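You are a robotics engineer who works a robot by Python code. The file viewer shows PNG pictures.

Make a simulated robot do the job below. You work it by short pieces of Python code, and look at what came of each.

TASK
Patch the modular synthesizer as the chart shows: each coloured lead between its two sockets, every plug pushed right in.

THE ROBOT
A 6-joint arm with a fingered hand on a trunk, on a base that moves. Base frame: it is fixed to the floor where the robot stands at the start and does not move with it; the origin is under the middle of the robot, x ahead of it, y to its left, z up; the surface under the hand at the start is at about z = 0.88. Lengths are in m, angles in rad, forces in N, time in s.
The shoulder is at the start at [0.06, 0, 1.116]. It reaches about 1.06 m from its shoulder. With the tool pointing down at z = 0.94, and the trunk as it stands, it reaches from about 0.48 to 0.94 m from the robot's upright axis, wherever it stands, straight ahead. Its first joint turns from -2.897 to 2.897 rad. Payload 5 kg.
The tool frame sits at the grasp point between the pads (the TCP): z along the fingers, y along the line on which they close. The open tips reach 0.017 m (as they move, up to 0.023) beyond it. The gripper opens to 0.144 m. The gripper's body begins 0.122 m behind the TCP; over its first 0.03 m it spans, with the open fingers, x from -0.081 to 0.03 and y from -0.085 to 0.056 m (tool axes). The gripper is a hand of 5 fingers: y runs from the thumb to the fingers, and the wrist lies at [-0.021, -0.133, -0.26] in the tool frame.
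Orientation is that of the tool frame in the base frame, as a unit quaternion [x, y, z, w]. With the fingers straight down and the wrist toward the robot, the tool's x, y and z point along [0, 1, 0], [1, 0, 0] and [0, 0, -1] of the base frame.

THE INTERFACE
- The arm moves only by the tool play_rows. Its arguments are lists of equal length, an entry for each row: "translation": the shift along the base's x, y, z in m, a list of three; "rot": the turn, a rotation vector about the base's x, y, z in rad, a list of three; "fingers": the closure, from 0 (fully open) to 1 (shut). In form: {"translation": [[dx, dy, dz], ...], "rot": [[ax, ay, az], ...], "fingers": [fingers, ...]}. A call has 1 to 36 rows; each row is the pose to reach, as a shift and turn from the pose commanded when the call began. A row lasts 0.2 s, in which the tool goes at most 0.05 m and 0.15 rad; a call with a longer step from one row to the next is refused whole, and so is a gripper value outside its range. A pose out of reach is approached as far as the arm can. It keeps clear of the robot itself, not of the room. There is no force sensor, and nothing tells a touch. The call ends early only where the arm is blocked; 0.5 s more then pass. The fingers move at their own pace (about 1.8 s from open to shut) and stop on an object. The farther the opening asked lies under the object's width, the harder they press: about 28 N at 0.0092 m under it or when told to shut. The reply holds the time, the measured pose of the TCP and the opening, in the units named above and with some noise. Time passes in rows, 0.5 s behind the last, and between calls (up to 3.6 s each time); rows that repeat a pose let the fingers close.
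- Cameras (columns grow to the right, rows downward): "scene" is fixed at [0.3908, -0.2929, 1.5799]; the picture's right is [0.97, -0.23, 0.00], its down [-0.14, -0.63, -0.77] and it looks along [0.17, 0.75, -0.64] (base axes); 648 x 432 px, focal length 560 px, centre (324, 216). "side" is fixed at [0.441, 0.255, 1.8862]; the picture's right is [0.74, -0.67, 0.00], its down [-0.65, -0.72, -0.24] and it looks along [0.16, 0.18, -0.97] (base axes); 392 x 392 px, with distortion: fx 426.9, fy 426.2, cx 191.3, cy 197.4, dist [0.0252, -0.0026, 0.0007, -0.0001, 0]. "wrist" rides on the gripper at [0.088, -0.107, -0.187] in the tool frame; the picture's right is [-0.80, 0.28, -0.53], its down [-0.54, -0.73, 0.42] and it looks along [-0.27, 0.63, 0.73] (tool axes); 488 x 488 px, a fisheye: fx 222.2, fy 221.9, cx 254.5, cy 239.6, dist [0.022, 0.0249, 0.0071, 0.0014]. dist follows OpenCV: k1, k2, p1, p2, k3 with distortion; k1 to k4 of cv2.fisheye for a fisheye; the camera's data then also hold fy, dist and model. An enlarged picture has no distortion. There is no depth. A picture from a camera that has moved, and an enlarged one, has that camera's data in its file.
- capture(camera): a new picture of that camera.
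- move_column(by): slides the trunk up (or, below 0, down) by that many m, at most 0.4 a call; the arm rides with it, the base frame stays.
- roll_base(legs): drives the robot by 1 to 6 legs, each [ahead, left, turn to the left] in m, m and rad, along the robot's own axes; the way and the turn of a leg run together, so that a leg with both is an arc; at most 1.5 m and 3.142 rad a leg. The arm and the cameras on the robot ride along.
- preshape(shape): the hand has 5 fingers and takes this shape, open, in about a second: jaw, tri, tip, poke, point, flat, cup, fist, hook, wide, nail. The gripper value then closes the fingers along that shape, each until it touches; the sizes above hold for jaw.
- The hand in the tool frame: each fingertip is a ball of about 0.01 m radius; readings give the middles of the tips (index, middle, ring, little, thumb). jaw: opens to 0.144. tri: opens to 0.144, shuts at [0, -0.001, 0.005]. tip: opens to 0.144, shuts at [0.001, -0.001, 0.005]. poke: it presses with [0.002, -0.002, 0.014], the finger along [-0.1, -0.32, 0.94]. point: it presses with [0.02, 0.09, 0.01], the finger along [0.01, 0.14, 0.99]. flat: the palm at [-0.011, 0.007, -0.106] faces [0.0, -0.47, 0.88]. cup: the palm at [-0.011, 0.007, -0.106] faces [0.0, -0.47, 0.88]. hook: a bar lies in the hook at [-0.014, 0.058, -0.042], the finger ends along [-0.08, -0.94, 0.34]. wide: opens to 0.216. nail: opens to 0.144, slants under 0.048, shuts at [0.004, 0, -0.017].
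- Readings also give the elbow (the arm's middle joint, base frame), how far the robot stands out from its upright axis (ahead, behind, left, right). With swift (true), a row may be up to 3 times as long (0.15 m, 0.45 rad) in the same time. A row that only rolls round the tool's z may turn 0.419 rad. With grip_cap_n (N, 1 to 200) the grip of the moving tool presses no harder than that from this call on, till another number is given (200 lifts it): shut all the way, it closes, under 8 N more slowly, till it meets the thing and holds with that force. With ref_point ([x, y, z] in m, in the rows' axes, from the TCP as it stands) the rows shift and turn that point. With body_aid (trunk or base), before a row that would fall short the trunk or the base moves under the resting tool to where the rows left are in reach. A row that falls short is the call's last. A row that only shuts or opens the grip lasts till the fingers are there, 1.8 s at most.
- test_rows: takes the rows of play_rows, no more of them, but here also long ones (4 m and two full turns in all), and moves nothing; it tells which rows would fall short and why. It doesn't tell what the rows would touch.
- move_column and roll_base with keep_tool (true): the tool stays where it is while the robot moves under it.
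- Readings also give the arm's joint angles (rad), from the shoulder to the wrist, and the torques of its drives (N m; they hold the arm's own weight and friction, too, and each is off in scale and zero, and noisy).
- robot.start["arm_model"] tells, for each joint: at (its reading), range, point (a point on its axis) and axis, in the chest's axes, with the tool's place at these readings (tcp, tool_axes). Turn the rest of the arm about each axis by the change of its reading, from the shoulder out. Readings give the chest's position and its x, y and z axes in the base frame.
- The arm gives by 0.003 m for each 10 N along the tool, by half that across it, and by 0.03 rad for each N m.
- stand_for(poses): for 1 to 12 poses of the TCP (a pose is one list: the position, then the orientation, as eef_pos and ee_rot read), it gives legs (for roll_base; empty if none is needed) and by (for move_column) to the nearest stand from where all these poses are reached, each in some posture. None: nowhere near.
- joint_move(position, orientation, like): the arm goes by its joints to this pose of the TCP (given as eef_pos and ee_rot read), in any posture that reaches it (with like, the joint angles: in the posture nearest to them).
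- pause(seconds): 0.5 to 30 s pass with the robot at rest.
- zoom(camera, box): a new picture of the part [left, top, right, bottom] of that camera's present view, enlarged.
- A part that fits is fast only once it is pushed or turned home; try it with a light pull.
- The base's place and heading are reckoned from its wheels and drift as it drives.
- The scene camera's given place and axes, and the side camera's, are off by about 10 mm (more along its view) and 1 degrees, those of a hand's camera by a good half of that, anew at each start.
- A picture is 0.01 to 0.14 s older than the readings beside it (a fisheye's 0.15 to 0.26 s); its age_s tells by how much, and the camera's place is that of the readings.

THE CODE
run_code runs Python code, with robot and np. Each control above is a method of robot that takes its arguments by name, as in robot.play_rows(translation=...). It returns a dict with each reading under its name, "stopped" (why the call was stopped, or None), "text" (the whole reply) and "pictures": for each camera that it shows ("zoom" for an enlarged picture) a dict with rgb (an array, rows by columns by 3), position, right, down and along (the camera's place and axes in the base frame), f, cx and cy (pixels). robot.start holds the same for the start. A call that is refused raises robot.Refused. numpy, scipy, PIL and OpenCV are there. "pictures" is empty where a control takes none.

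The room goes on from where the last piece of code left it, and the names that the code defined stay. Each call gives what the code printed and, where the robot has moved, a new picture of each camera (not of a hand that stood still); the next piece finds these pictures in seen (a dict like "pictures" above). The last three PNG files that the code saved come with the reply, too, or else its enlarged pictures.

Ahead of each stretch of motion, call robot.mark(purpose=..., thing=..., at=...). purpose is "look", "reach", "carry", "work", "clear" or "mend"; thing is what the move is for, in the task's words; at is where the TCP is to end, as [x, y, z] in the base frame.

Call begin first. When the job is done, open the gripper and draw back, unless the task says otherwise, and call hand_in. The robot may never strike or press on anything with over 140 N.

Request:
begin()

```text
The code runs in /workdir/runs/start0.
clock: 0.0
eef_pos: [0.4913, 0.267, 1.1791]
ee_rot: [0.707, 0.707, 0.0, 0.0]
opening: 0.1438
shape: jaw
fingertips: [[0.0103, 0.081, 0.0052], [-0.0154, 0.0817, 0.0059], [-0.0393, 0.0824, -0.0001], [-0.0608, 0.08, -0.0261], [-0.0005, -0.0825, 0.0041]]
joint angles: [-0.688, -0.183, 0.0, 1.925, -0.791, 1.094, 0.595]
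joint torques: [-1.53, -10.77, -1.26, -22.13, -1.42, -2.44, 0.17]
elbow: [0.0407, -0.0154, 1.4704]
trunk travel left (down, up): [-0.525, 0.065]
robot x, y, heading: [0.0016, 0.0004, -0.003]
stands out: [0.599, 0.319, 0.372, 0.319]
chest position: [-0.0002, 0.0015, 1.1165]
chest axes: [[1.0, 0.0, -0.0004], [0.0, 1.0, -0.001], [0.0004, 0.001, 1.0]]
at 0 s; pictures: scene, wrist, side
```

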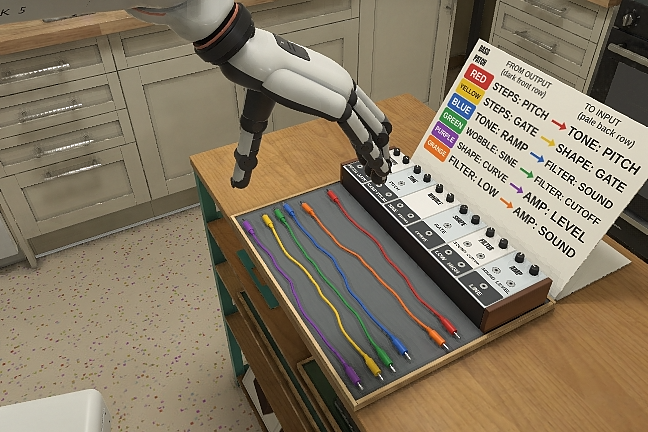

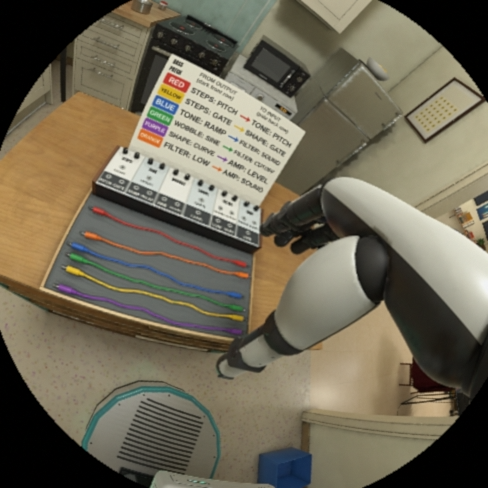

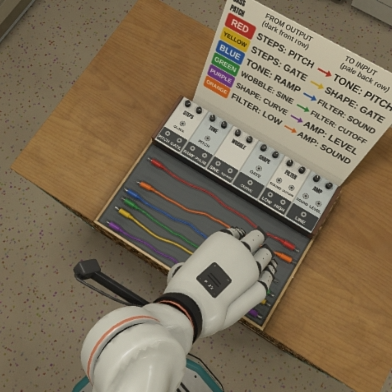

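```python
import json
print(robot.start.keys())
print(robot.start['arm_model'])
for k,v in robot.start['pictures'].items():
    print(k,{a:(b if a!='rgb' else b.shape) for a,b in v.items()})
z1=robot.zoom(camera='scene',box=[410,30,648,300])
z2=robot.zoom(camera='side',box=[140,80,350,260])
z3=robot.zoom(camera='scene',box=[330,140,560,340])
print(z2['text'])
print({a:(b if a!='rgb' else b.shape) for a,b in z2['pictures']['zoom'].items()})
```

```text
dict_keys(['stopped', 'text', 'clock', 'eef_pos', 'ee_rot', 'opening', 'shape', 'fingertips', 'joint angles', 'joint torques', 'elbow', 'trunk travel left (down, up)', 'robot x, y, heading', 'stands out', 'chest position', 'chest axes', 'pictures', 'arm_model'])
{'at': [-0.68783, -0.18326, 0.0, 1.9251, -0.78994, 1.09397, 0.59498], 'range': [[-2.86234, 2.86234], [-1.46608, 2.05949], [0.0, 0.0], [0.03491, 2.56563], [-2.86234, 2.86234], [-2.86234, 2.86234], [-3.00197, 3.00197]], 'point': [[0.0596, -0.0009, -0.1714], [0.0596, -0.0011, 0.0003], [0.0446, -0.0134, 0.1046], [0.0394, -0.0179, 0.3552], [0.1445, 0.0684, 0.3715], [0.3569, 0.243, 0.3243], [0.399, 0.2431, 0.2684]], 'axis': [[0.0004, 0.001, -1.0], [-0.6349, 0.7726, 0.0005], [0.0, 0.0, 0.0], [-0.6349, 0.7726, 0.0005], [0.7614, 0.6258, -0.1692], [-0.0868, 0.7181, -0.6905], [0.6019, 0.0014, -0.7986]], 'slides': [False, False, False, False, False, False, False], 'tcp': [0.4902, 0.2648, 0.0642], 'tool_axes': [[-0.0003, 1.0, 0.0015], [1.0, 0.0003, 0.0001], [0.0001, 0.0015, -1.0]]}
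scene {'position': array([ 0.3908, -0.2929,  1.5799]), 'right': array([ 0.9742, -0.2255,  0.    ]), 'down': array([-0.1449, -0.6258, -0.7664]), 'along': array([ 0.1728,  0.7467, -0.6423]), 'f': 559.6, 'cx': 324.0, 'cy': 216.0, 'age_s': 0.044, 'rgb': (432, 648, 3)}
wrist {'position': array([0.385 , 0.3549, 1.3655]), 'right': array([ 0.2848, -0.7949,  0.5357]), 'down': array([-0.7255, -0.544 , -0.4215]), 'along': array([ 0.6265, -0.2687, -0.7316]), 'f': 222.2, 'cx': 254.5, 'cy': 239.6, 'fy': 221.9, 'dist': array([0.022 , 0.0249, 0.0071, 0.0014]), 'model': 'fisheye', 'age_s': 0.209, 'rgb': (488, 488, 3)}
side {'position': array([0.441 , 0.255 , 1.8862]), 'right': array([ 0.7433, -0.669 ,  0.    ]), 'down': array([-0.6498, -0.7219, -0.2378]), 'along': array([ 0.1591,  0.1768, -0.9713]), 'f': 426.9, 'cx': 191.3, 'cy': 197.4, 'fy': 426.2, 'dist': array([ 0.0252, -0.0026,  0.0007, -0.0001,  0.    ]), 'model': 'radial', 'age_s': 0.025, 'rgb': (392, 392, 3)}
1.87 times; it has an f, cx and cy of its own
{'position': array([0.441 , 0.255 , 1.8862]), 'right': array([ 0.7433, -0.669 ,  0.    ]), 'down': array([-0.6498, -0.7219, -0.2378]), 'along': array([ 0.1591,  0.1768, -0.9713]), 'f': 799.1, 'cx': 95.9, 'cy': 247.2, 'age_s': 0.025, 'rgb': (392, 392, 3)}
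at 0 s; pictures: 002_zoom.png, 003_zoom.png, 004_zoom.png
```

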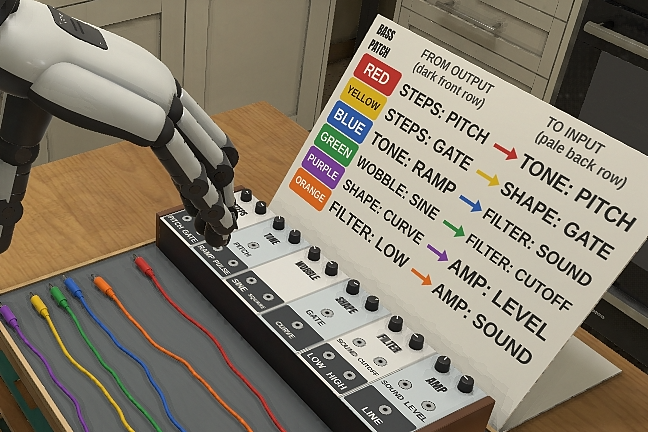

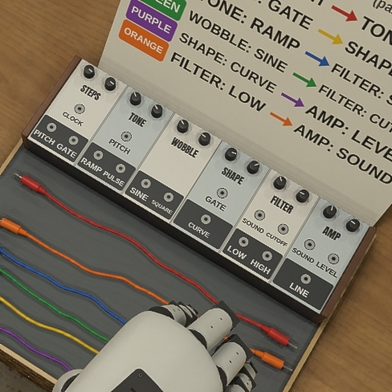

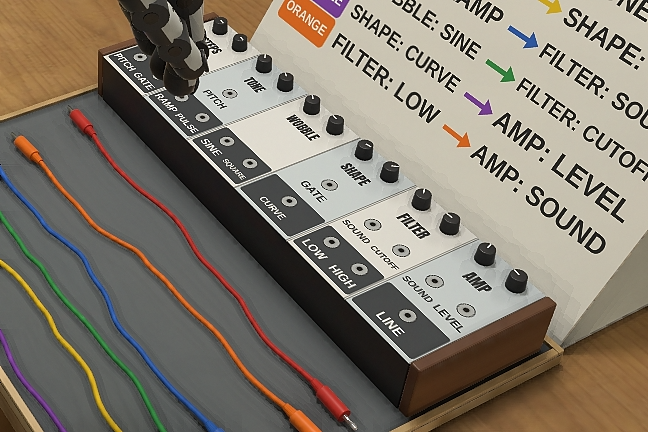

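```python
from PIL import Image
import cv2, pickle
Z={}
def zz(name,cam,box,save=True):
    r=robot.zoom(camera=cam,box=box)
    p=r['pictures']['zoom']; Z[name]=p
    return p
def show(name,img,scale=1):
    im=Image.fromarray(np.asarray(img).astype(np.uint8))
    if scale!=1: im=im.resize((int(im.width*scale),int(im.height*scale)),Image.BICUBIC)
    im.save(name+'.png')
zz('a','scene',[330,310,480,410])
zz('b','scene',[225,175,375,275])
zz('c','scene',[420,230,570,330])
for k in 'abc': show(k,Z[k]['rgb'],1.6)
```

```text
at 0 s; pictures: a.png, b.png, c.png
```

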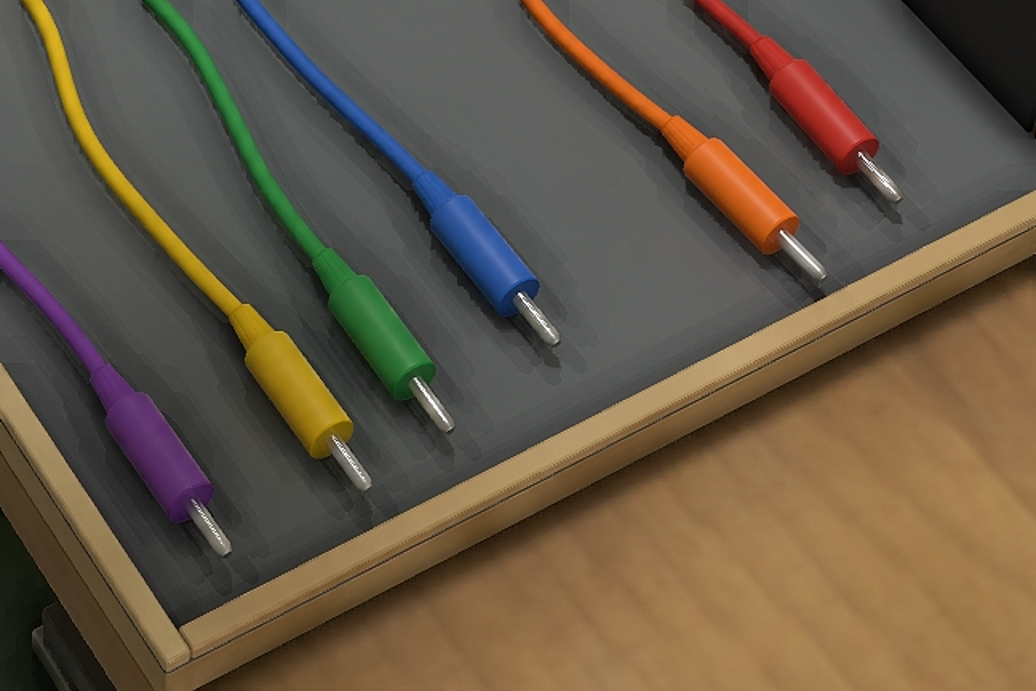

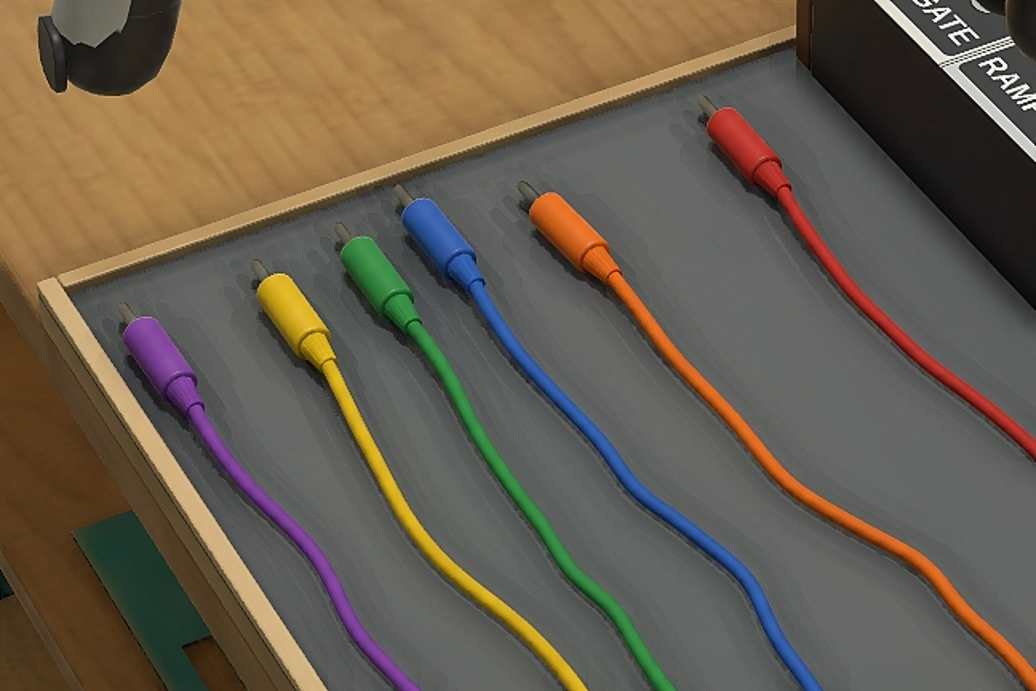

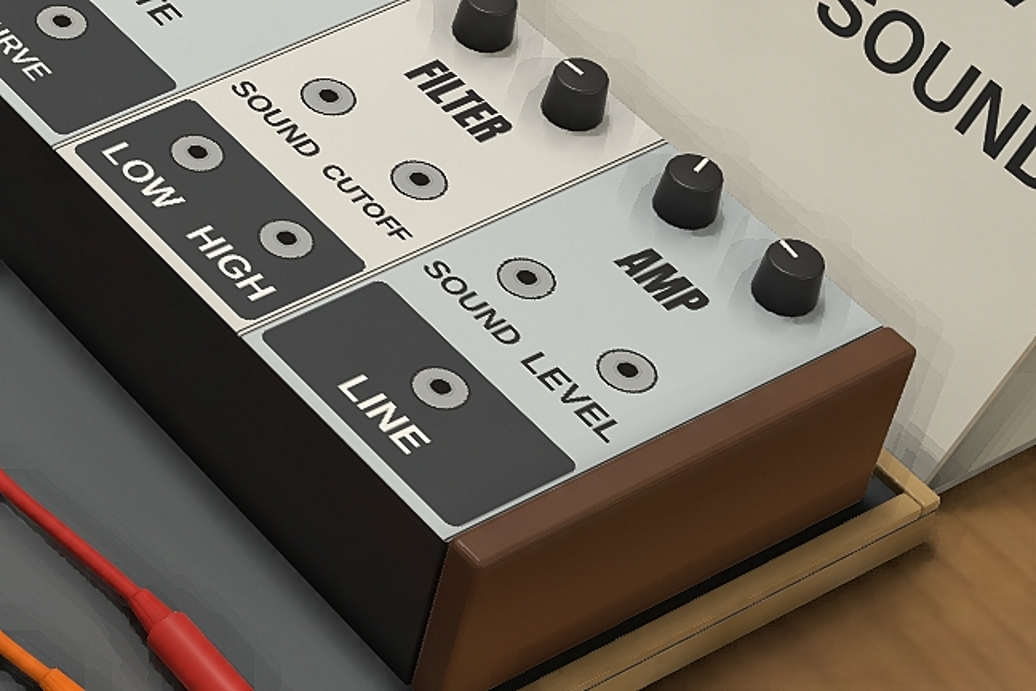

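```python
zz('s1','side',[145,90,245,190])
zz('s2','side',[235,135,335,235])
zz('s3','side',[90,145,190,245])
for k in ['s1','s2','s3']: show(k,Z[k]['rgb'],2.4)
for k in ['s1','s2','s3','a','b','c']: print(k,Z[k]['f'],Z[k]['cx'],Z[k]['cy'],Z[k]['rgb'].shape)
```

```text
s1 1672.8 181.4 420.8 (392, 392, 3)
s2 1671.5 -170.1 244.4 (392, 392, 3)
s3 1671.5 396.6 205.2 (392, 392, 3)
a 2417.6 -25.9 -406.1 (432, 648, 3)
b 2417.6 427.7 177.1 (432, 648, 3)
c 2417.6 -414.7 -60.5 (432, 648, 3)
at 0 s; pictures: s1.png, s2.png, s3.png
```

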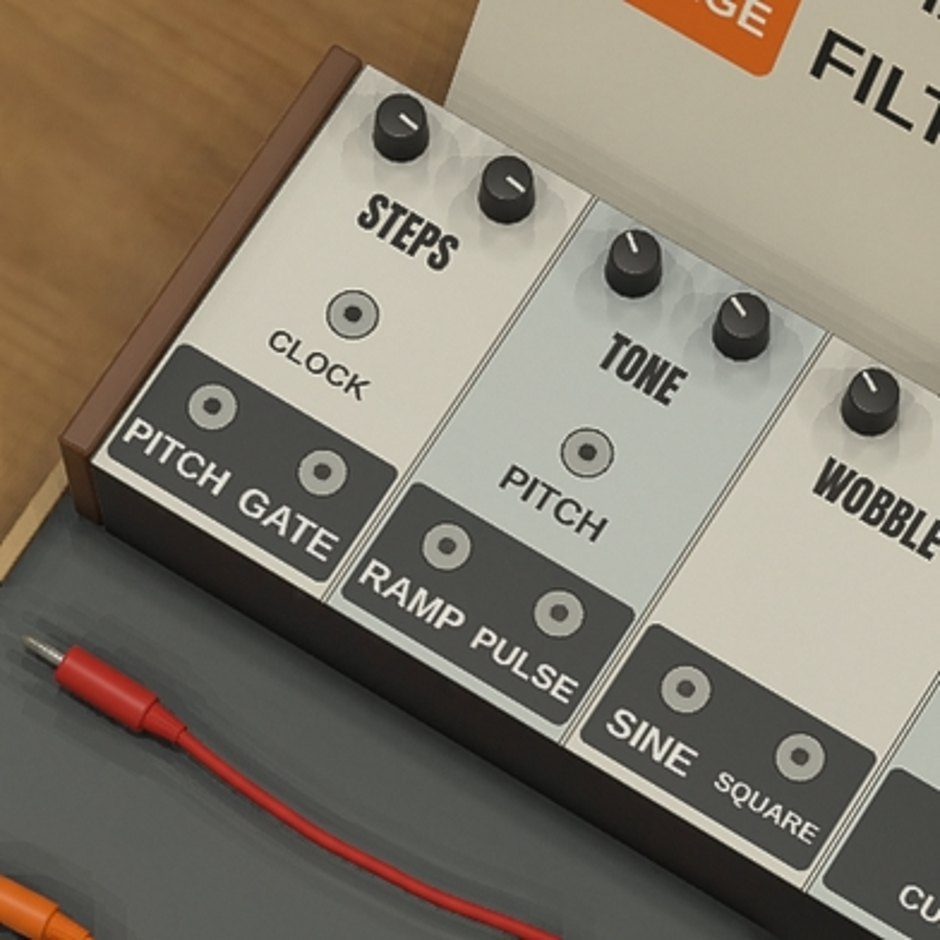

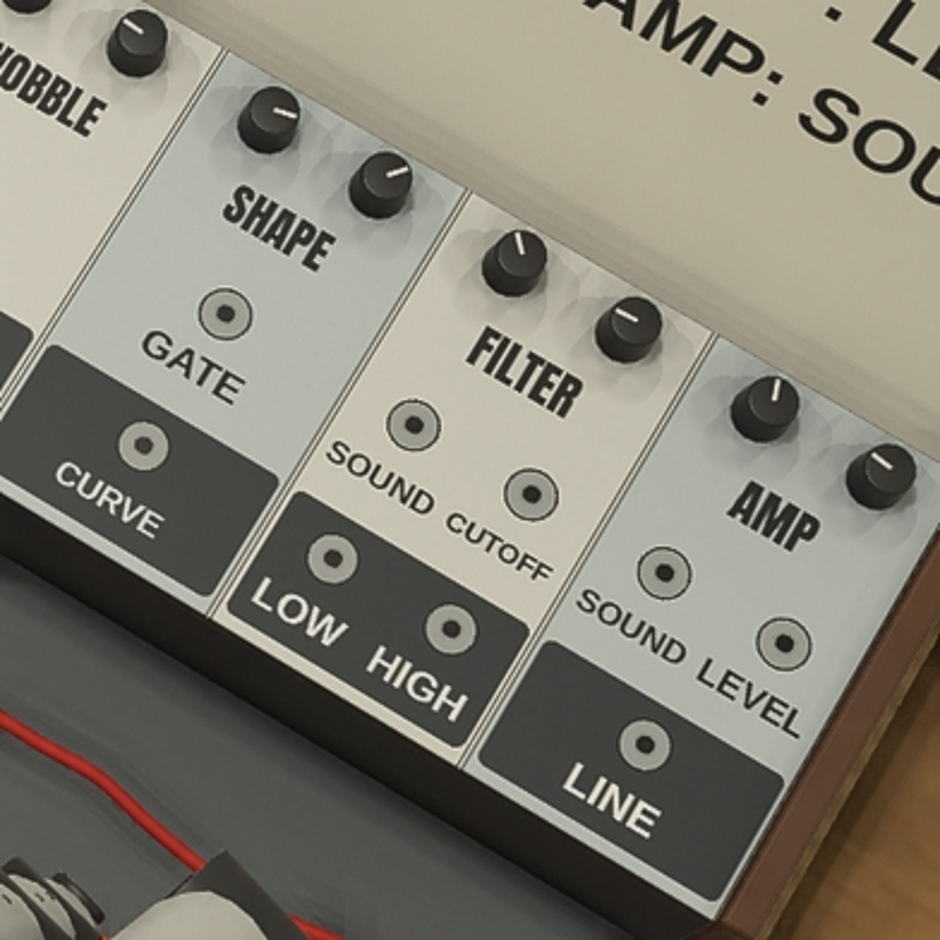

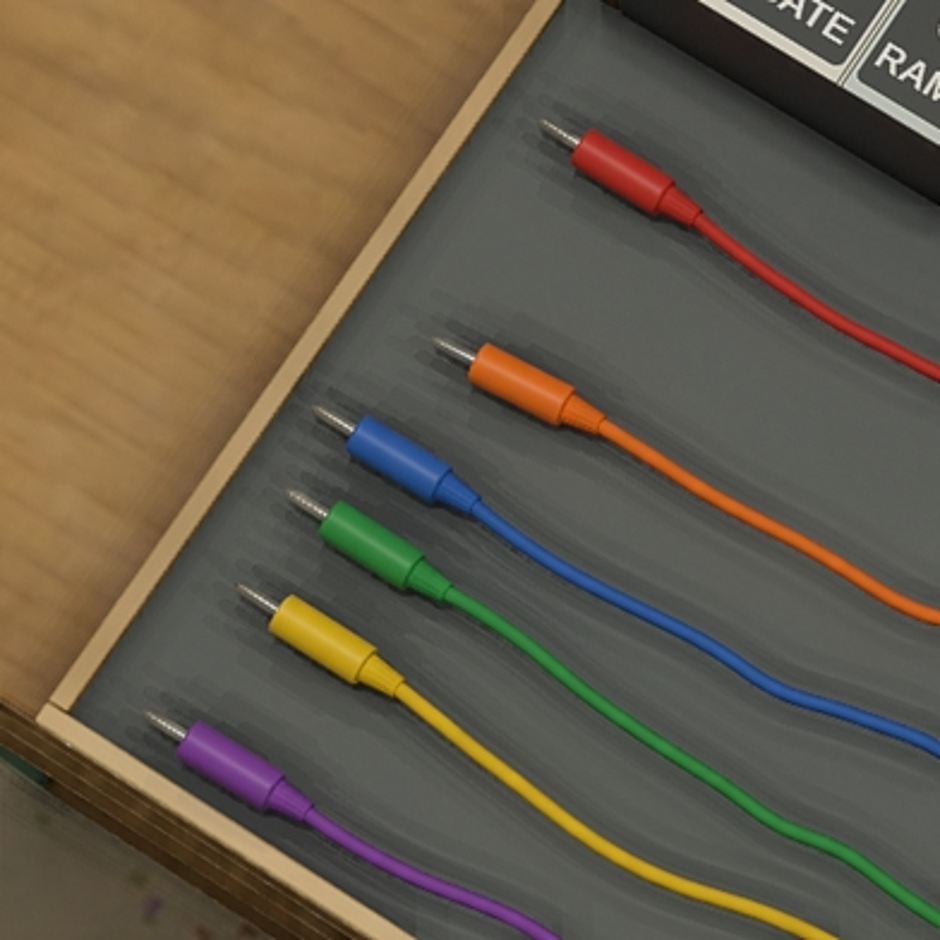

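```python
zz('w1','wrist',[40,130,280,370])
zz('w2','wrist',[90,130,190,230])
zz('w3','wrist',[180,170,280,270])
for k in ['w1','w2','w3']: 
    show(k,Z[k]['rgb'],2)
    print({a:(b if a!='rgb' else b.shape) for a,b in Z[k].items()})
```

```text
{'position': array([0.385 , 0.3549, 1.3655]), 'right': array([ 0.2848, -0.7949,  0.5357]), 'down': array([-0.7255, -0.544 , -0.4215]), 'along': array([ 0.6265, -0.2687, -0.7316]), 'f': 292.2, 'cx': 446.8, 'cy': 217.9, 'age_s': 0.209, 'rgb': (488, 488, 3)}
{'position': array([0.385 , 0.3549, 1.3655]), 'right': array([ 0.2848, -0.7949,  0.5357]), 'down': array([-0.7255, -0.544 , -0.4215]), 'along': array([ 0.6265, -0.2687, -0.7316]), 'f': 728.5, 'cx': 705.2, 'cy': 495.2, 'age_s': 0.209, 'rgb': (488, 488, 3)}
{'position': array([0.385 , 0.3549, 1.3655]), 'right': array([ 0.2848, -0.7949,  0.5357]), 'down': array([-0.7255, -0.544 , -0.4215]), 'along': array([ 0.6265, -0.2687, -0.7316]), 'f': 1020.7, 'cx': 366.3, 'cy': 342.2, 'age_s': 0.209, 'rgb': (488, 488, 3)}
at 0 s; pictures: w1.png, w2.png, w3.png
```

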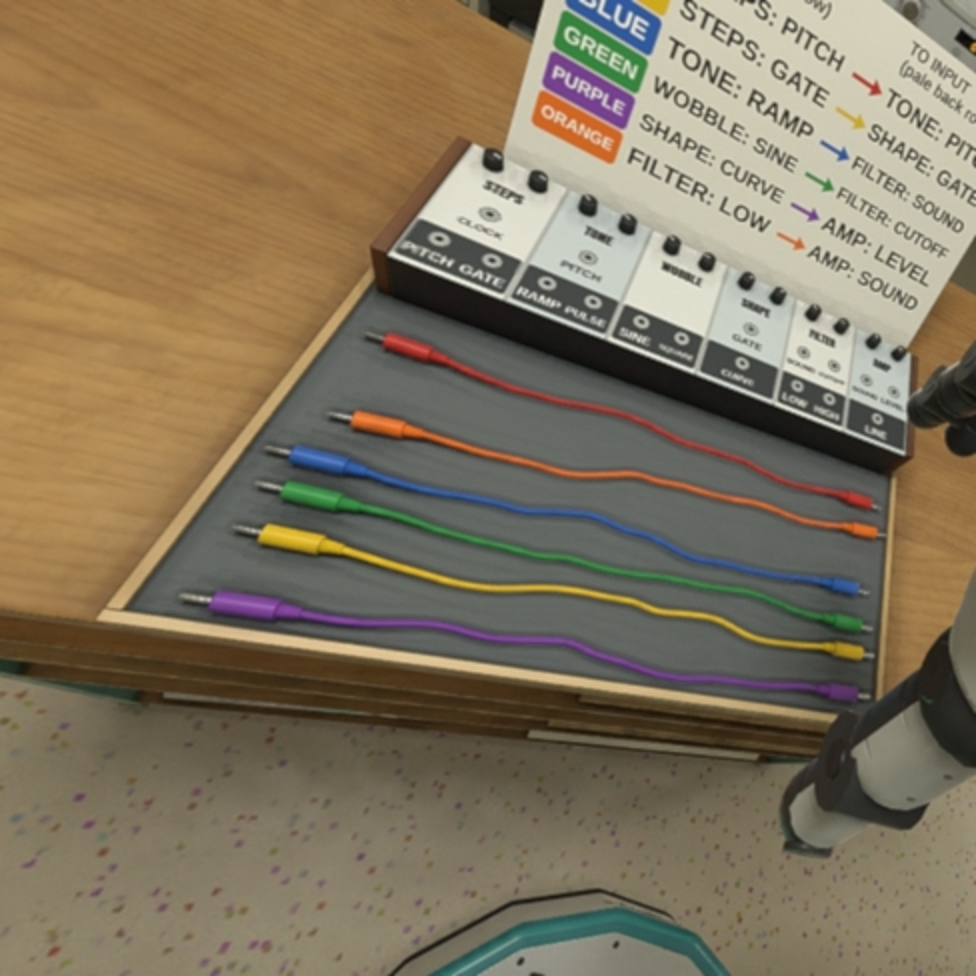

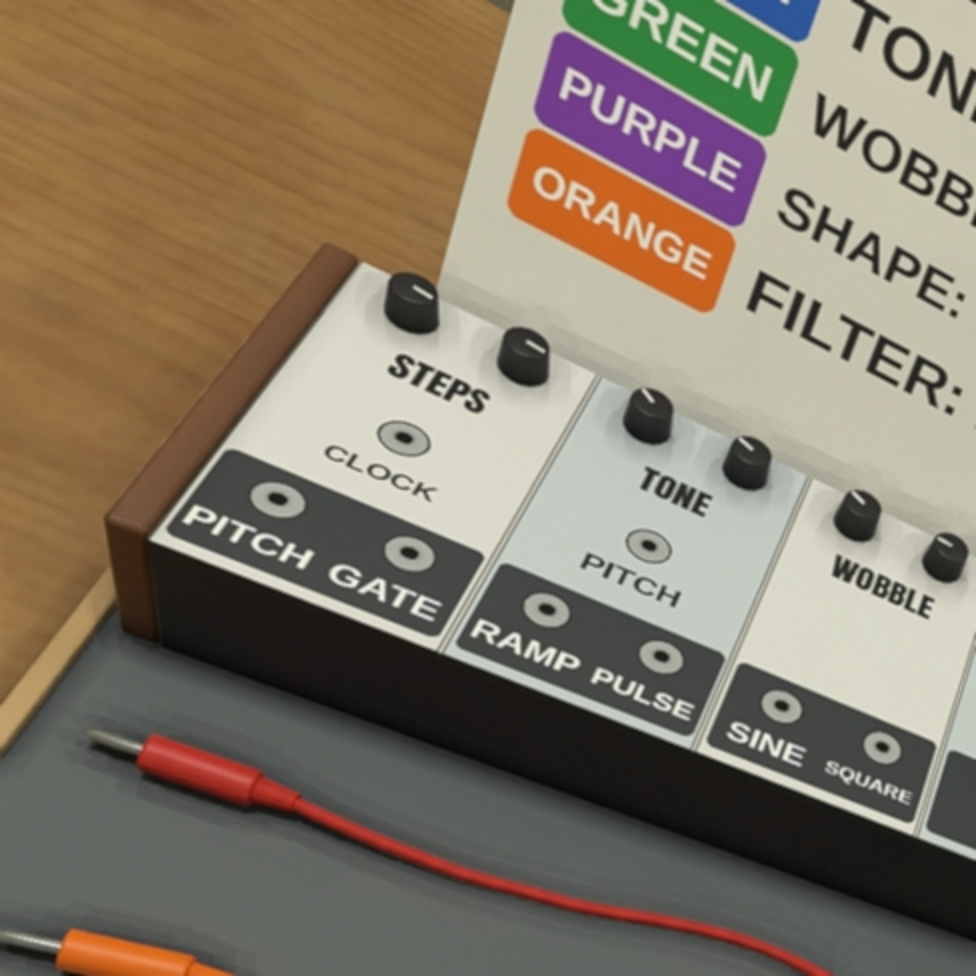

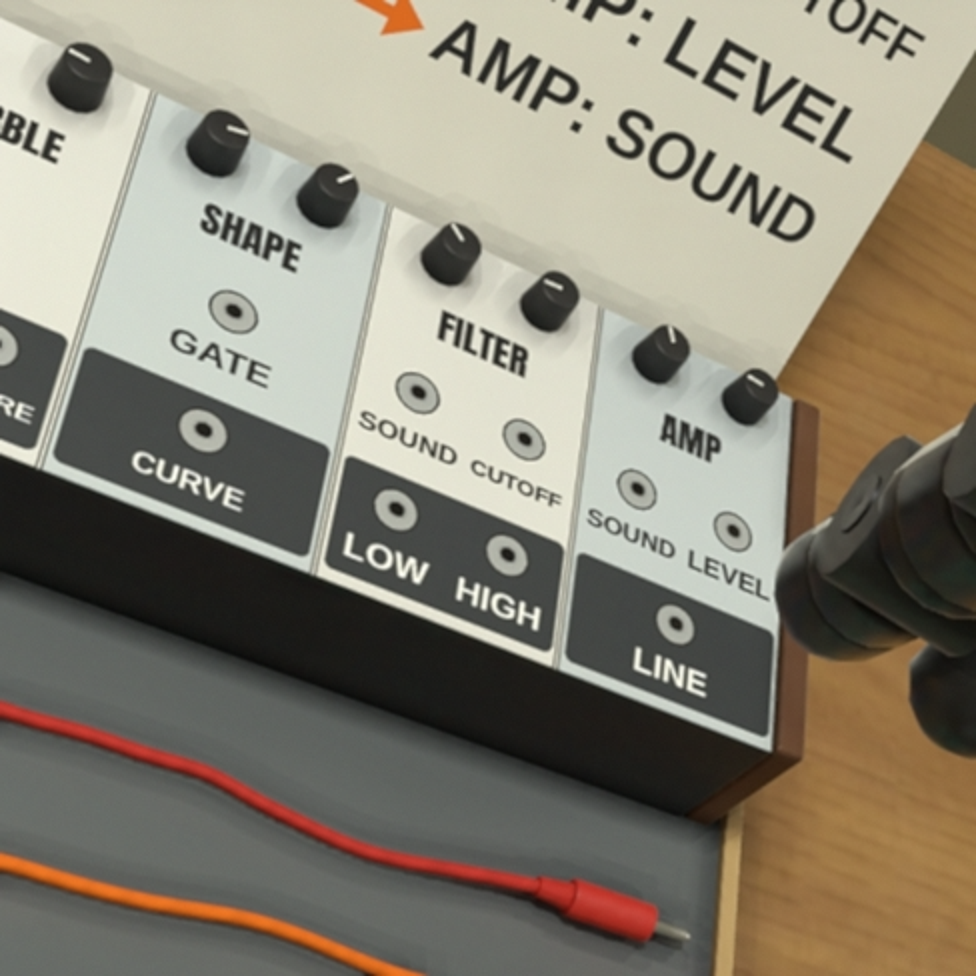

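```python
from scipy.spatial.transform import Rotation as Rot
from scipy.optimize import least_squares
np.set_printoptions(precision=4,suppress=True,linewidth=160)
zz('d','scene',[335,150,443,222]); zz('e','scene',[375,180,483,252])
zz('w4','wrist',[45,195,145,305]); zz('w5','wrist',[200,245,280,350])
show('d',Z['d']['rgb'],1.6); show('e',Z['e']['rgb'],1.6);show('w4',Z['w4']['rgb'],2)
def refine_dark(p,uv,r=4,it=3):
    g=cv2.cvtColor(np.ascontiguousarray(p['rgb']),cv2.COLOR_RGB2GRAY).astype(float)
    u,v=uv
    yy,xx=np.mgrid[:g.shape[0],:g.shape[1]]; xx=xx+.5; yy=yy+.5
    for i in range(it):
        m=(xx-u)**2+(yy-v)**2<r*r
        lo,hi=g[m].min(),np.percentile(g[m],85)
        w=np.clip((hi*0.75+lo*0.25)-g,0,None)*m
        u,v=(w*xx).sum()/w.sum(),(w*yy).sum()/w.sum()
    return np.array([u,v])
raw={
's1':(2.4,{'PITCHo':(212,406),'GATEo':(322,472),'CLOCK':(353,314),'TPITCH':(587,452),'RAMP':(447,546),'PULSE':(558,613),'SINE':(686,689),'SQUARE':(800,757)}),
's2':(2.4,{'SGATE':(225,314),'CURVE':(143,445),'FSOUND':(414,424),'CUTOFF':(531,494),'LOW':(333,558),'HIGH':(451,629),'ASOUND':(664,572),'LEVEL':(785,643),'LINE':(645,744)}),
'c':(1.6,{'CURVE':(62,21),'FSOUND':(328,96),'CUTOFF':(419,179),'LOW':(197,152),'HIGH':(287,238),'ASOUND':(526,277),'LEVEL':(627,370),'LINE':(440,386)}),
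'w2':(2,{'PITCHo':(278,499),'GATEo':(409,553),'CLOCK':(404,437),'TPITCH':(649,545),'RAMP':(547,609),'PULSE':(661,656),'SINE':(781,705),'SQUARE':(882,747)}),
'w3':(2,{'SGATE':(234,311),'CURVE':(203,430),'FSOUND':(418,392),'CUTOFF':(524,439),'LOW':(396,509),'HIGH':(507,554),'ASOUND':(636,489),'LEVEL':(733,531),'LINE':(675,624)}),
}
for k,(s,d) in raw.items():
    for n,uv in d.items():
        q=refine_dark(Z[k],np.array(uv)/s,r={'s1':6,'s2':6,'c':9,'w2':6,'w3':6}[k])
        print(k,n,q*s-uv)
```

```text
s1 PITCHo [0.6498 0.5438]
s1 GATEo [0.6627 0.215 ]
s1 CLOCK [0.3559 0.2791]
s1 TPITCH [0.9591 0.7429]
s1 RAMP [0.3906 0.5658]
s1 PULSE [1.7163 0.3945]
s1 SINE [0.6187 0.4614]
s1 SQUARE [0.7569 0.2642]
s2 SGATE [1.0948 0.0032]
s2 CURVE [0.9504 0.7772]
s2 FSOUND [0.7188 1.5193]
s2 CUTOFF [1.4158 0.8805]
s2 LOW [0.6006 0.9729]
s2 HIGH [0.9512 0.6946]
s2 ASOUND [1.4156 1.3621]
s2 LEVEL [0.39   1.1924]
s2 LINE [0.8228 1.3598]
c CURVE [0.1664 0.2053]
c FSOUND [ 0.9904 -0.1528]
c CUTOFF [0.9972 0.1877]
c LOW [0.7948 0.0226]
c HIGH [-0.0255  0.2249]
c ASOUND [1.2417 0.4872]
c LEVEL [1.0495 0.0636]
c LINE [1.1069 0.8323]
w2 PITCHo [-0.084  -0.0638]
w2 GATEo [ 0.5963 -0.0183]
w2 CLOCK [0.2009 0.8389]
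w2 TPITCH [0.0887 0.6517]
w2 RAMP [0.1407 0.4842]
w2 PULSE [0.6935 0.4061]
w2 SINE [0.8993 0.8037]
w2 SQUARE [0.461  0.0859]
w3 SGATE [0.0464 0.1234]
w3 CURVE [ 0.7678 -0.1408]
w3 FSOUND [0.6051 0.3509]
w3 CUTOFF [0.925  0.1127]
w3 LOW [0.879  0.1306]
w3 HIGH [0.9575 0.7464]
w3 ASOUND [ 1.947  -0.1469]
w3 LEVEL [0.7047 0.0106]
w3 LINE [ 1.1528 -0.2858]
at 0 s; pictures: d.png, e.png, w4.png
```

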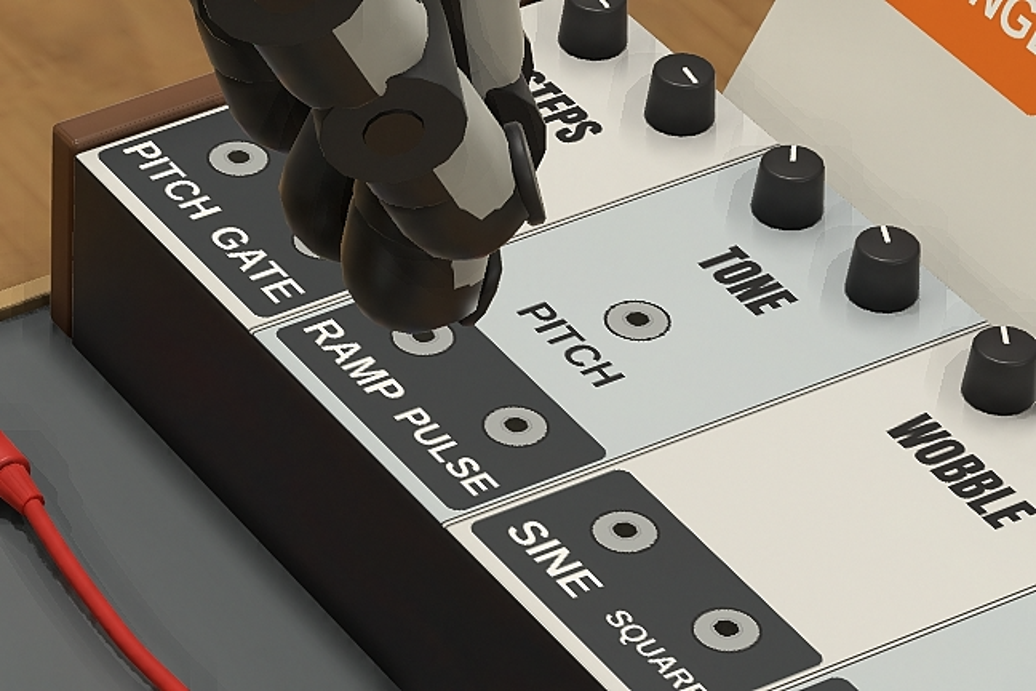

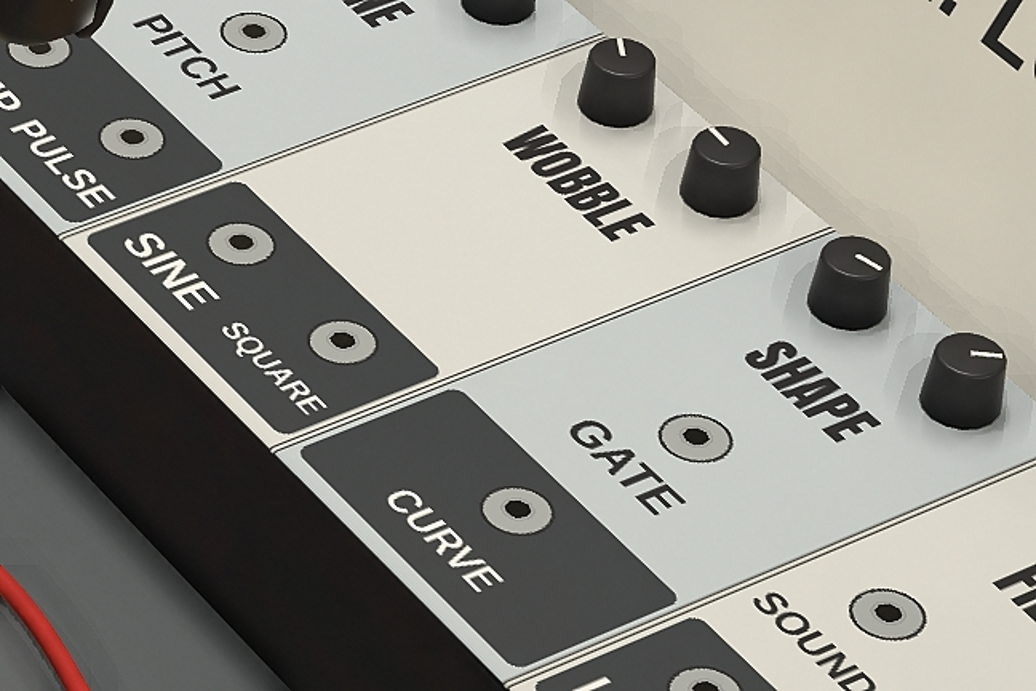

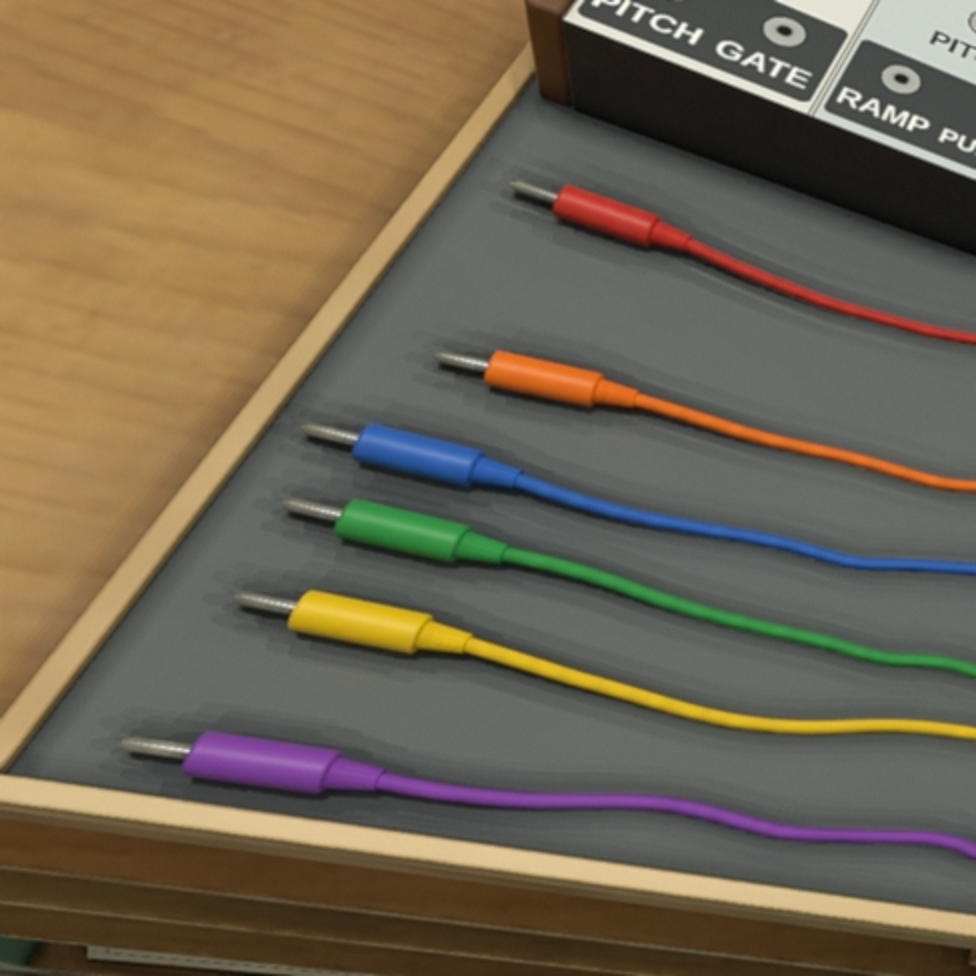

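```python
raw['d']=(1.6,{'PITCHo':(238,157),'TPITCH':(637,319),'PULSE':(516,425),'SINE':(625,530),'SQUARE':(727,628)})
raw['e']=(1.6,{'SGATE':(695,436),'CURVE':(517,509),'FSOUND':(888,613)})
camof={'s':'side','w':'wrist'}
OBS=[] # (picname, pointname, uv, sigma)
PIC={}
def addpic(name,p,cam,posekey=None):
    PIC[name]=dict(cam=cam,pos=np.array(p['position'],float),R=np.array([p['right'],p['down'],p['along']],float).T,f=p['f'],cx=p['cx'],cy=p['cy'],key=posekey)
    U,_,Vt=np.linalg.svd(PIC[name]['R']); PIC[name]['R']=U@Vt
for k in Z:
    cam='side' if k[0]=='s' else 'wrist' if k[0]=='w' else 'scene'
    addpic(k,Z[k],cam,'p0' if cam=='wrist' else None)
for k,(s,d) in raw.items():
    for n,uv in d.items():
        q=refine_dark(Z[k],np.array(uv)/s,r={'s1':6,'s2':6,'c':9,'w2':6,'w3':6,'d':9,'e':9}[k])
        OBS.append((k,n,q,0.4))
man={
's3':(2.4,{'rLt':(539,122),'oLt':(433,341),'bLt':(312,408),'gLt':(287,492),'yLt':(236,586),'pLt':(146,713),
   'rLe':(698,218),'oLe':(601,425),'bLe':(476,507),'gLe':(446,592),'yLe':(399,688),'pLe':(310,815)}),
'w4':(2,{'rLt':(511,185),'oLt':(437,358),'bLt':(301,430),'gLt':(285,505),'yLt':(237,599),'pLt':(122,744),
   'rLe':(689,242),'oLe':(636,398),'bLe':(519,480),'gLe':(503,553),'yLe':(469,644),'pLe':(381,779)}),
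'b':(1.6,{'rLt':(702,98),'oLt':(521,183),'bLt':(398,187),'gLt':(339,225),'yLt':(256,262),'pLt':(123,305),
   'rLe':(784,191),'oLe':(614,277),'bLe':(477,287),'gLe':(414,327),'yLe':(327,364),'pLe':(196,410)}),
'a':(1.6,{'rRt':(897,199),'oRt':(823,277),'bRt':(556,342),'gRt':(450,428),'yRt':(367,486),'pRt':(227,551),
   'rRe':(758,43),'oRe':(671,124),'bRe':(424,178),'gRe':(322,256),'yRe':(239,311),'pRe':(100,372)}),
}
for k,(s,d) in man.items():
    for n,uv in d.items(): OBS.append((k,n,np.array(uv)/s,1.0))
show('w5',Z['w5']['rgb'],2)
CAM={'scene':np.zeros(6),'side':np.zeros(6),'wrist':np.zeros(6)}
PERR={}
def campose(pic,CAMx=None,PERRx=None):
    P=PIC[pic] if isinstance(pic,str) else pic
    e=(CAMx or CAM)[P['cam']]
    R=P['R']@Rot.from_rotvec(e[3:]).as_matrix(); t=P['pos']+P['R']@e[:3]
    pe=(PERRx if PERRx is not None else PERR).get(P['key'])
    if pe is not None:
        R=Rot.from_rotvec(pe[3:]).as_matrix()@R; t=t+pe[:3]
    return R,t,P
def proj(pic,X,CAMx=None,PERRx=None):
    R,t,P=campose(pic,CAMx,PERRx); x=(np.asarray(X)-t)@R
    return np.stack([P['cx']+P['f']*x[...,0]/x[...,2],P['cy']+P['f']*x[...,1]/x[...,2]],-1)
def ray(pic,uv):
    R,t,P=campose(pic); d=R@np.array([(uv[0]-P['cx'])/P['f'],(uv[1]-P['cy'])/P['f'],1]); return t,d/np.linalg.norm(d)
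def tri(obs):
    A=np.zeros((3,3));b=np.zeros(3)
    for pic,uv in obs:
        t,d=ray(pic,uv); M=np.eye(3)-np.outer(d,d); A+=M;b+=M@t
    return np.linalg.solve(A,b)
def onz(pic,uv,z):
    t,d=ray(pic,uv); return t+d*(z-t[2])/d[2]
names=sorted({o[1] for o in OBS})
for n in names:
    ob=[(o[0],o[2]) for o in OBS if o[1]==n]
    if len({PIC[o[0]]['cam'] for o in ob})>1: print(n,tri(ob),len(ob))
```

```text
ASOUND [0.7917 0.2519 0.9445] 3
CLOCK [0.7015 0.5743 0.9425] 2
CURVE [0.7222 0.3601 0.9439] 4
CUTOFF [0.782  0.2874 0.9443] 3
FSOUND [0.7745 0.3192 0.9447] 4
GATEo [0.6679 0.5481 0.9409] 2
HIGH [0.7437 0.2766 0.9441] 3
LEVEL [0.8003 0.2201 0.9447] 3
LINE [0.7576 0.2252 0.9445] 3
LOW [0.735  0.3085 0.9439] 3
PITCHo [0.6614 0.5803 0.9416] 3
PULSE [0.6887 0.48   0.9423] 3
RAMP [0.678  0.5122 0.9406] 2
SGATE [0.7595 0.3709 0.9437] 3
SINE [0.6984 0.4439 0.9426] 3
SQUARE [0.7071 0.4119 0.943 ] 3
TPITCH [0.7227 0.5066 0.9427] 3
bLe [0.5128 0.513  0.8949] 3
bLt [0.4985 0.5612 0.8951] 3
gLe [0.4928 0.5013 0.8942] 3
gLt [0.4795 0.5484 0.8951] 3
oLe [0.5507 0.5078 0.8955] 3
oLt [0.5331 0.5538 0.8959] 3
pLe [0.4302 0.4801 0.8957] 3
pLt [0.4159 0.5281 0.8954] 3
rLe [0.6057 0.5329 0.8963] 3
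rLt [0.5924 0.5809 0.8958] 3
yLe [0.4674 0.4895 0.8961] 3
yLt [0.4542 0.5378 0.8951] 3
at 0 s; pictures: w5.png
```

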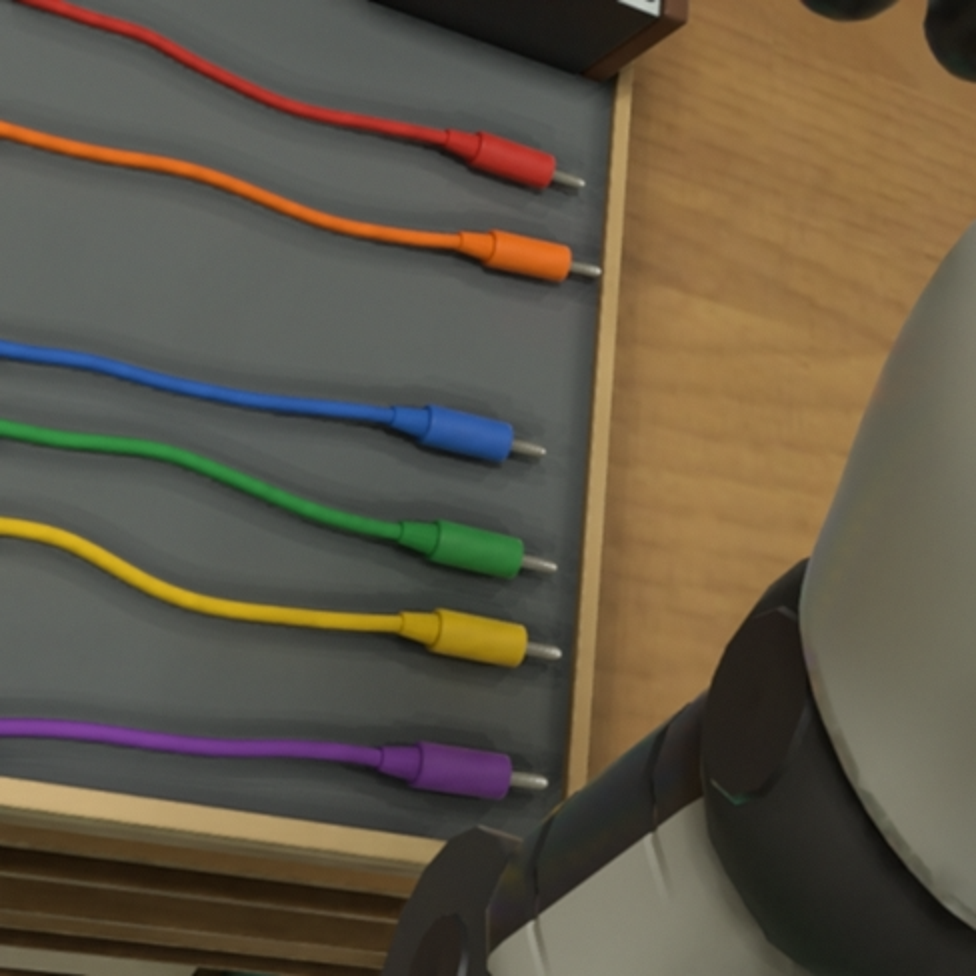

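```python
for n,uv in {'rRt':(585,183),'oRt':(601,271),'bRt':(546,451),'gRt':(557,567),'yRt':(561,653),'pRt':(548,782),
   'rRe':(446,139),'oRe':(460,242),'bRe':(392,417),'gRe':(401,533),'yRe':(402,624),'pRe':(381,759)}.items():
    OBS.append(('w5',n,np.array(uv)/2,1.0))
SOCK=['PITCHo','GATEo','CLOCK','TPITCH','RAMP','PULSE','SINE','SQUARE','SGATE','CURVE','FSOUND','CUTOFF','LOW','HIGH','ASOUND','LEVEL','LINE']
PT={}
EXTRA=[]
def bundle(verbose=True):
    global PT
    names=sorted({o[1] for o in OBS})
    for n in names:
        if n not in PT:
            PT[n]=tri([(o[0],o[2]) for o in OBS if o[1]==n])
    keys=sorted({PIC[o[0]]['key'] for o in OBS if PIC[o[0]]['key']})
    x0=np.concatenate([CAM['scene'],CAM['side'],CAM['wrist']]+[PERR.get(k,np.zeros(6)) for k in keys]+[PT[n] for n in names])
    bypic={}
    for o in OBS: bypic.setdefault(o[0],[]).append(o)
    def unpack(x):
        C={'scene':x[:6],'side':x[6:12],'wrist':x[12:18]}
        PE={k:x[18+6*i:24+6*i] for i,k in enumerate(keys)}
        o=18+6*len(keys)
        return C,PE,{n:x[o+3*i:o+3*i+3] for i,n in enumerate(names)}
    def res(x):
        C,PE,P=unpack(x); r=[]
        for pic,os_ in bypic.items():
            X=np.array([P[o[1]] for o in os_]); uv=np.array([o[2] for o in os_]); s=np.array([o[3] for o in os_])
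            r.append(((proj(pic,X,C,PE)-uv)/s[:,None]).ravel())
        r.append(C['scene']/np.array([.007,.007,.012,.012,.012,.012]))
        r.append(C['side']/np.array([.007,.007,.012,.012,.012,.012]))
        r.append(C['wrist']/np.array([.004,.004,.006,.007,.007,.007]))
        for k in keys: r.append(PE[k]/np.array([.0006]*3+[.002]*3))
        zs=np.array([P[n][2] for n in SOCK]); r.append((zs-zs.mean())/0.0002)
        zp=np.array([P[n][2] for n in names if len(n)==3 and n[1] in 'LR' and n[2] in 'te' and n[0].islower()]); r.append((zp-zp.mean())/0.0007)
        for fn in EXTRA: r.append(fn(C,PE,P))
        return np.concatenate(r)
    s=least_squares(res,x0,x_scale=0.001,loss='soft_l1',f_scale=2)
    C,PE,P=unpack(s.x); CAM.update(C); PERR.update(PE); PT.update(P)
    if verbose:
        print('cost',s.cost,len(s.fun))
        for k in C: print(k,C[k])
        for pic,os_ in bypic.items():
            e=proj(pic,np.array([P[o[1]] for o in os_]))-np.array([o[2] for o in os_]); print(pic,np.round(np.sqrt((e**2).mean()),2),end='; ')
        print()
    return s
s=bundle()
for n in SOCK: print(n,PT[n])
for c in 'robgyp':
    for e in 'LR':
        t,ee=PT[c+e+'t'],PT[c+e+'e']; d=t-ee
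        print(c+e,t,ee,round(np.linalg.norm(d),4),round(np.degrees(np.arctan2(d[1],d[0])),1))
```

```text
cost 13.395637593873062 285
scene [-0.0003 -0.0072 -0.007  -0.0083 -0.0066  0.009 ]
side [ 0.0017  0.0045 -0.0009 -0.0026  0.0035  0.0016]
wrist [-0.0014  0.0001  0.0034  0.0031  0.0117 -0.0049]
s1 0.05; s2 0.03; c 0.05; w2 0.06; w3 0.07; d 0.06; e 0.04; s3 0.31; w4 0.46; b 0.45; a 0.21; w5 0.38; 
PITCHo [0.6556 0.5684 0.9504]
GATEo [0.6645 0.537  0.9504]
CLOCK [0.6982 0.5633 0.9504]
TPITCH [0.7167 0.4967 0.9504]
RAMP [0.6743 0.5018 0.9504]
PULSE [0.6831 0.4705 0.9504]
SINE [0.6929 0.4352 0.9504]
SQUARE [0.7017 0.4039 0.9504]
SGATE [0.7541 0.3636 0.9503]
CURVE [0.716  0.353  0.9503]
FSOUND [0.7683 0.3127 0.9503]
CUTOFF [0.7771 0.2813 0.9503]
LOW [0.7302 0.3021 0.9503]
HIGH [0.739  0.2707 0.9503]
ASOUND [0.7869 0.2461 0.9503]
LEVEL [0.7957 0.2146 0.9504]
LINE [0.7533 0.2197 0.9503]
rL [0.5876 0.5681 0.9066] [0.6006 0.5213 0.9067] 0.0486 105.6
rR [0.6972 0.1654 0.9069] [0.6842 0.2125 0.9068] 0.0489 -74.6
oL [0.5293 0.5416 0.9069] [0.5465 0.4966 0.9065] 0.0482 110.8
oR [0.6738 0.1502 0.9068] [0.657  0.1959 0.9067] 0.0486 -69.9
bL [0.4953 0.5486 0.9067] [0.5093 0.5016 0.9064] 0.0491 106.5
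bR [0.6133 0.148  0.9068] [0.5996 0.1947 0.9066] 0.0487 -73.7
gL [0.4767 0.5361 0.9067] [0.4897 0.49   0.9061] 0.048 105.8
gR [0.5851 0.1333 0.9068] [0.5721 0.1802 0.9068] 0.0487 -74.5
yL [0.4519 0.5258 0.9067] [0.4649 0.479  0.9069] 0.0485 105.4
yR [0.5644 0.1241 0.9069] [0.551  0.1708 0.9068] 0.0485 -73.9
pL [0.4143 0.5168 0.9066] [0.4282 0.47   0.9066] 0.0489 106.6
pR [0.5328 0.1164 0.9069] [0.5188 0.1631 0.9067] 0.0488 -73.3
at 0 s; pictures: none, as the robot has not moved
```

```python
zz('h1','scene',[190,120,298,192]); zz('h2','scene',[300,100,435,190]); zz('h3','scene',[370,315,478,387])
show('h1',Z['h1']['rgb'],1.6); show('h2',Z['h2']['rgb'],1.6); show('h3',Z['h3']['rgb'],1.6)
d=PT['LINE']-PT['PITCHo']; TH=np.arctan2(d[1],d[0])+np.pi/2; print(np.degrees(TH))
def RS(): return Rot.from_euler('z',TH).as_matrix()
def toS(p): return np.asarray(p)@RS()
def frS(p): return np.asarray(p)@RS().T
for n in sorted(PT): print(n,toS(PT[n]))
```

```text
15.640761065824073
ASOUND [0.8241 0.0248 0.9503]
CLOCK [0.8242 0.3542 0.9504]
CURVE [0.7847 0.1469 0.9503]
CUTOFF [0.8241 0.0614 0.9503]
FSOUND [0.8241 0.094  0.9503]
GATEo [0.7846 0.338  0.9504]
HIGH [0.7846 0.0614 0.9503]
LEVEL [ 0.8241 -0.0079  0.9504]
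LINE [0.7846 0.0085 0.9503]
LOW [0.7846 0.0941 0.9503]
PITCHo [0.7846 0.3705 0.9504]
PULSE [0.7846 0.2689 0.9504]
RAMP [0.7846 0.3015 0.9504]
SGATE [0.8242 0.1469 0.9503]
SINE [0.7846 0.2323 0.9504]
SQUARE [0.7846 0.1997 0.9504]
TPITCH [0.8241 0.2851 0.9504]
bLe [0.6256 0.3457 0.9064]
bLt [0.6249 0.3948 0.9067]
bRe [0.6299 0.0259 0.9066]
bRt [ 0.6305 -0.0229  0.9068]
gLe [0.6037 0.3398 0.9061]
gLt [0.6036 0.3878 0.9067]
gRe [0.5995 0.0193 0.9068]
gRt [ 0.5993 -0.0294  0.9068]
oLe [0.6601 0.3309 0.9065]
oLt [0.6558 0.3789 0.9069]
oRe [0.6855 0.0115 0.9067]
oRt [ 0.6893 -0.037   0.9068]
pLe [0.5391 0.3371 0.9066]
pLt [0.5383 0.386  0.9066]
pRe [0.5436 0.0172 0.9067]
pRt [ 0.5444 -0.0315  0.9069]
rLe [0.719  0.3401 0.9067]
rLt [0.719  0.3887 0.9066]
rRe [0.7161 0.0202 0.9068]
rRt [ 0.716  -0.0287  0.9069]
yLe [0.5768 0.336  0.9069]
yLt [0.577  0.3845 0.9067]
yRe [0.5766 0.0159 0.9068]
yRt [ 0.577  -0.0326  0.9069]
at 0 s; pictures: h1.png, h2.png, h3.png
```

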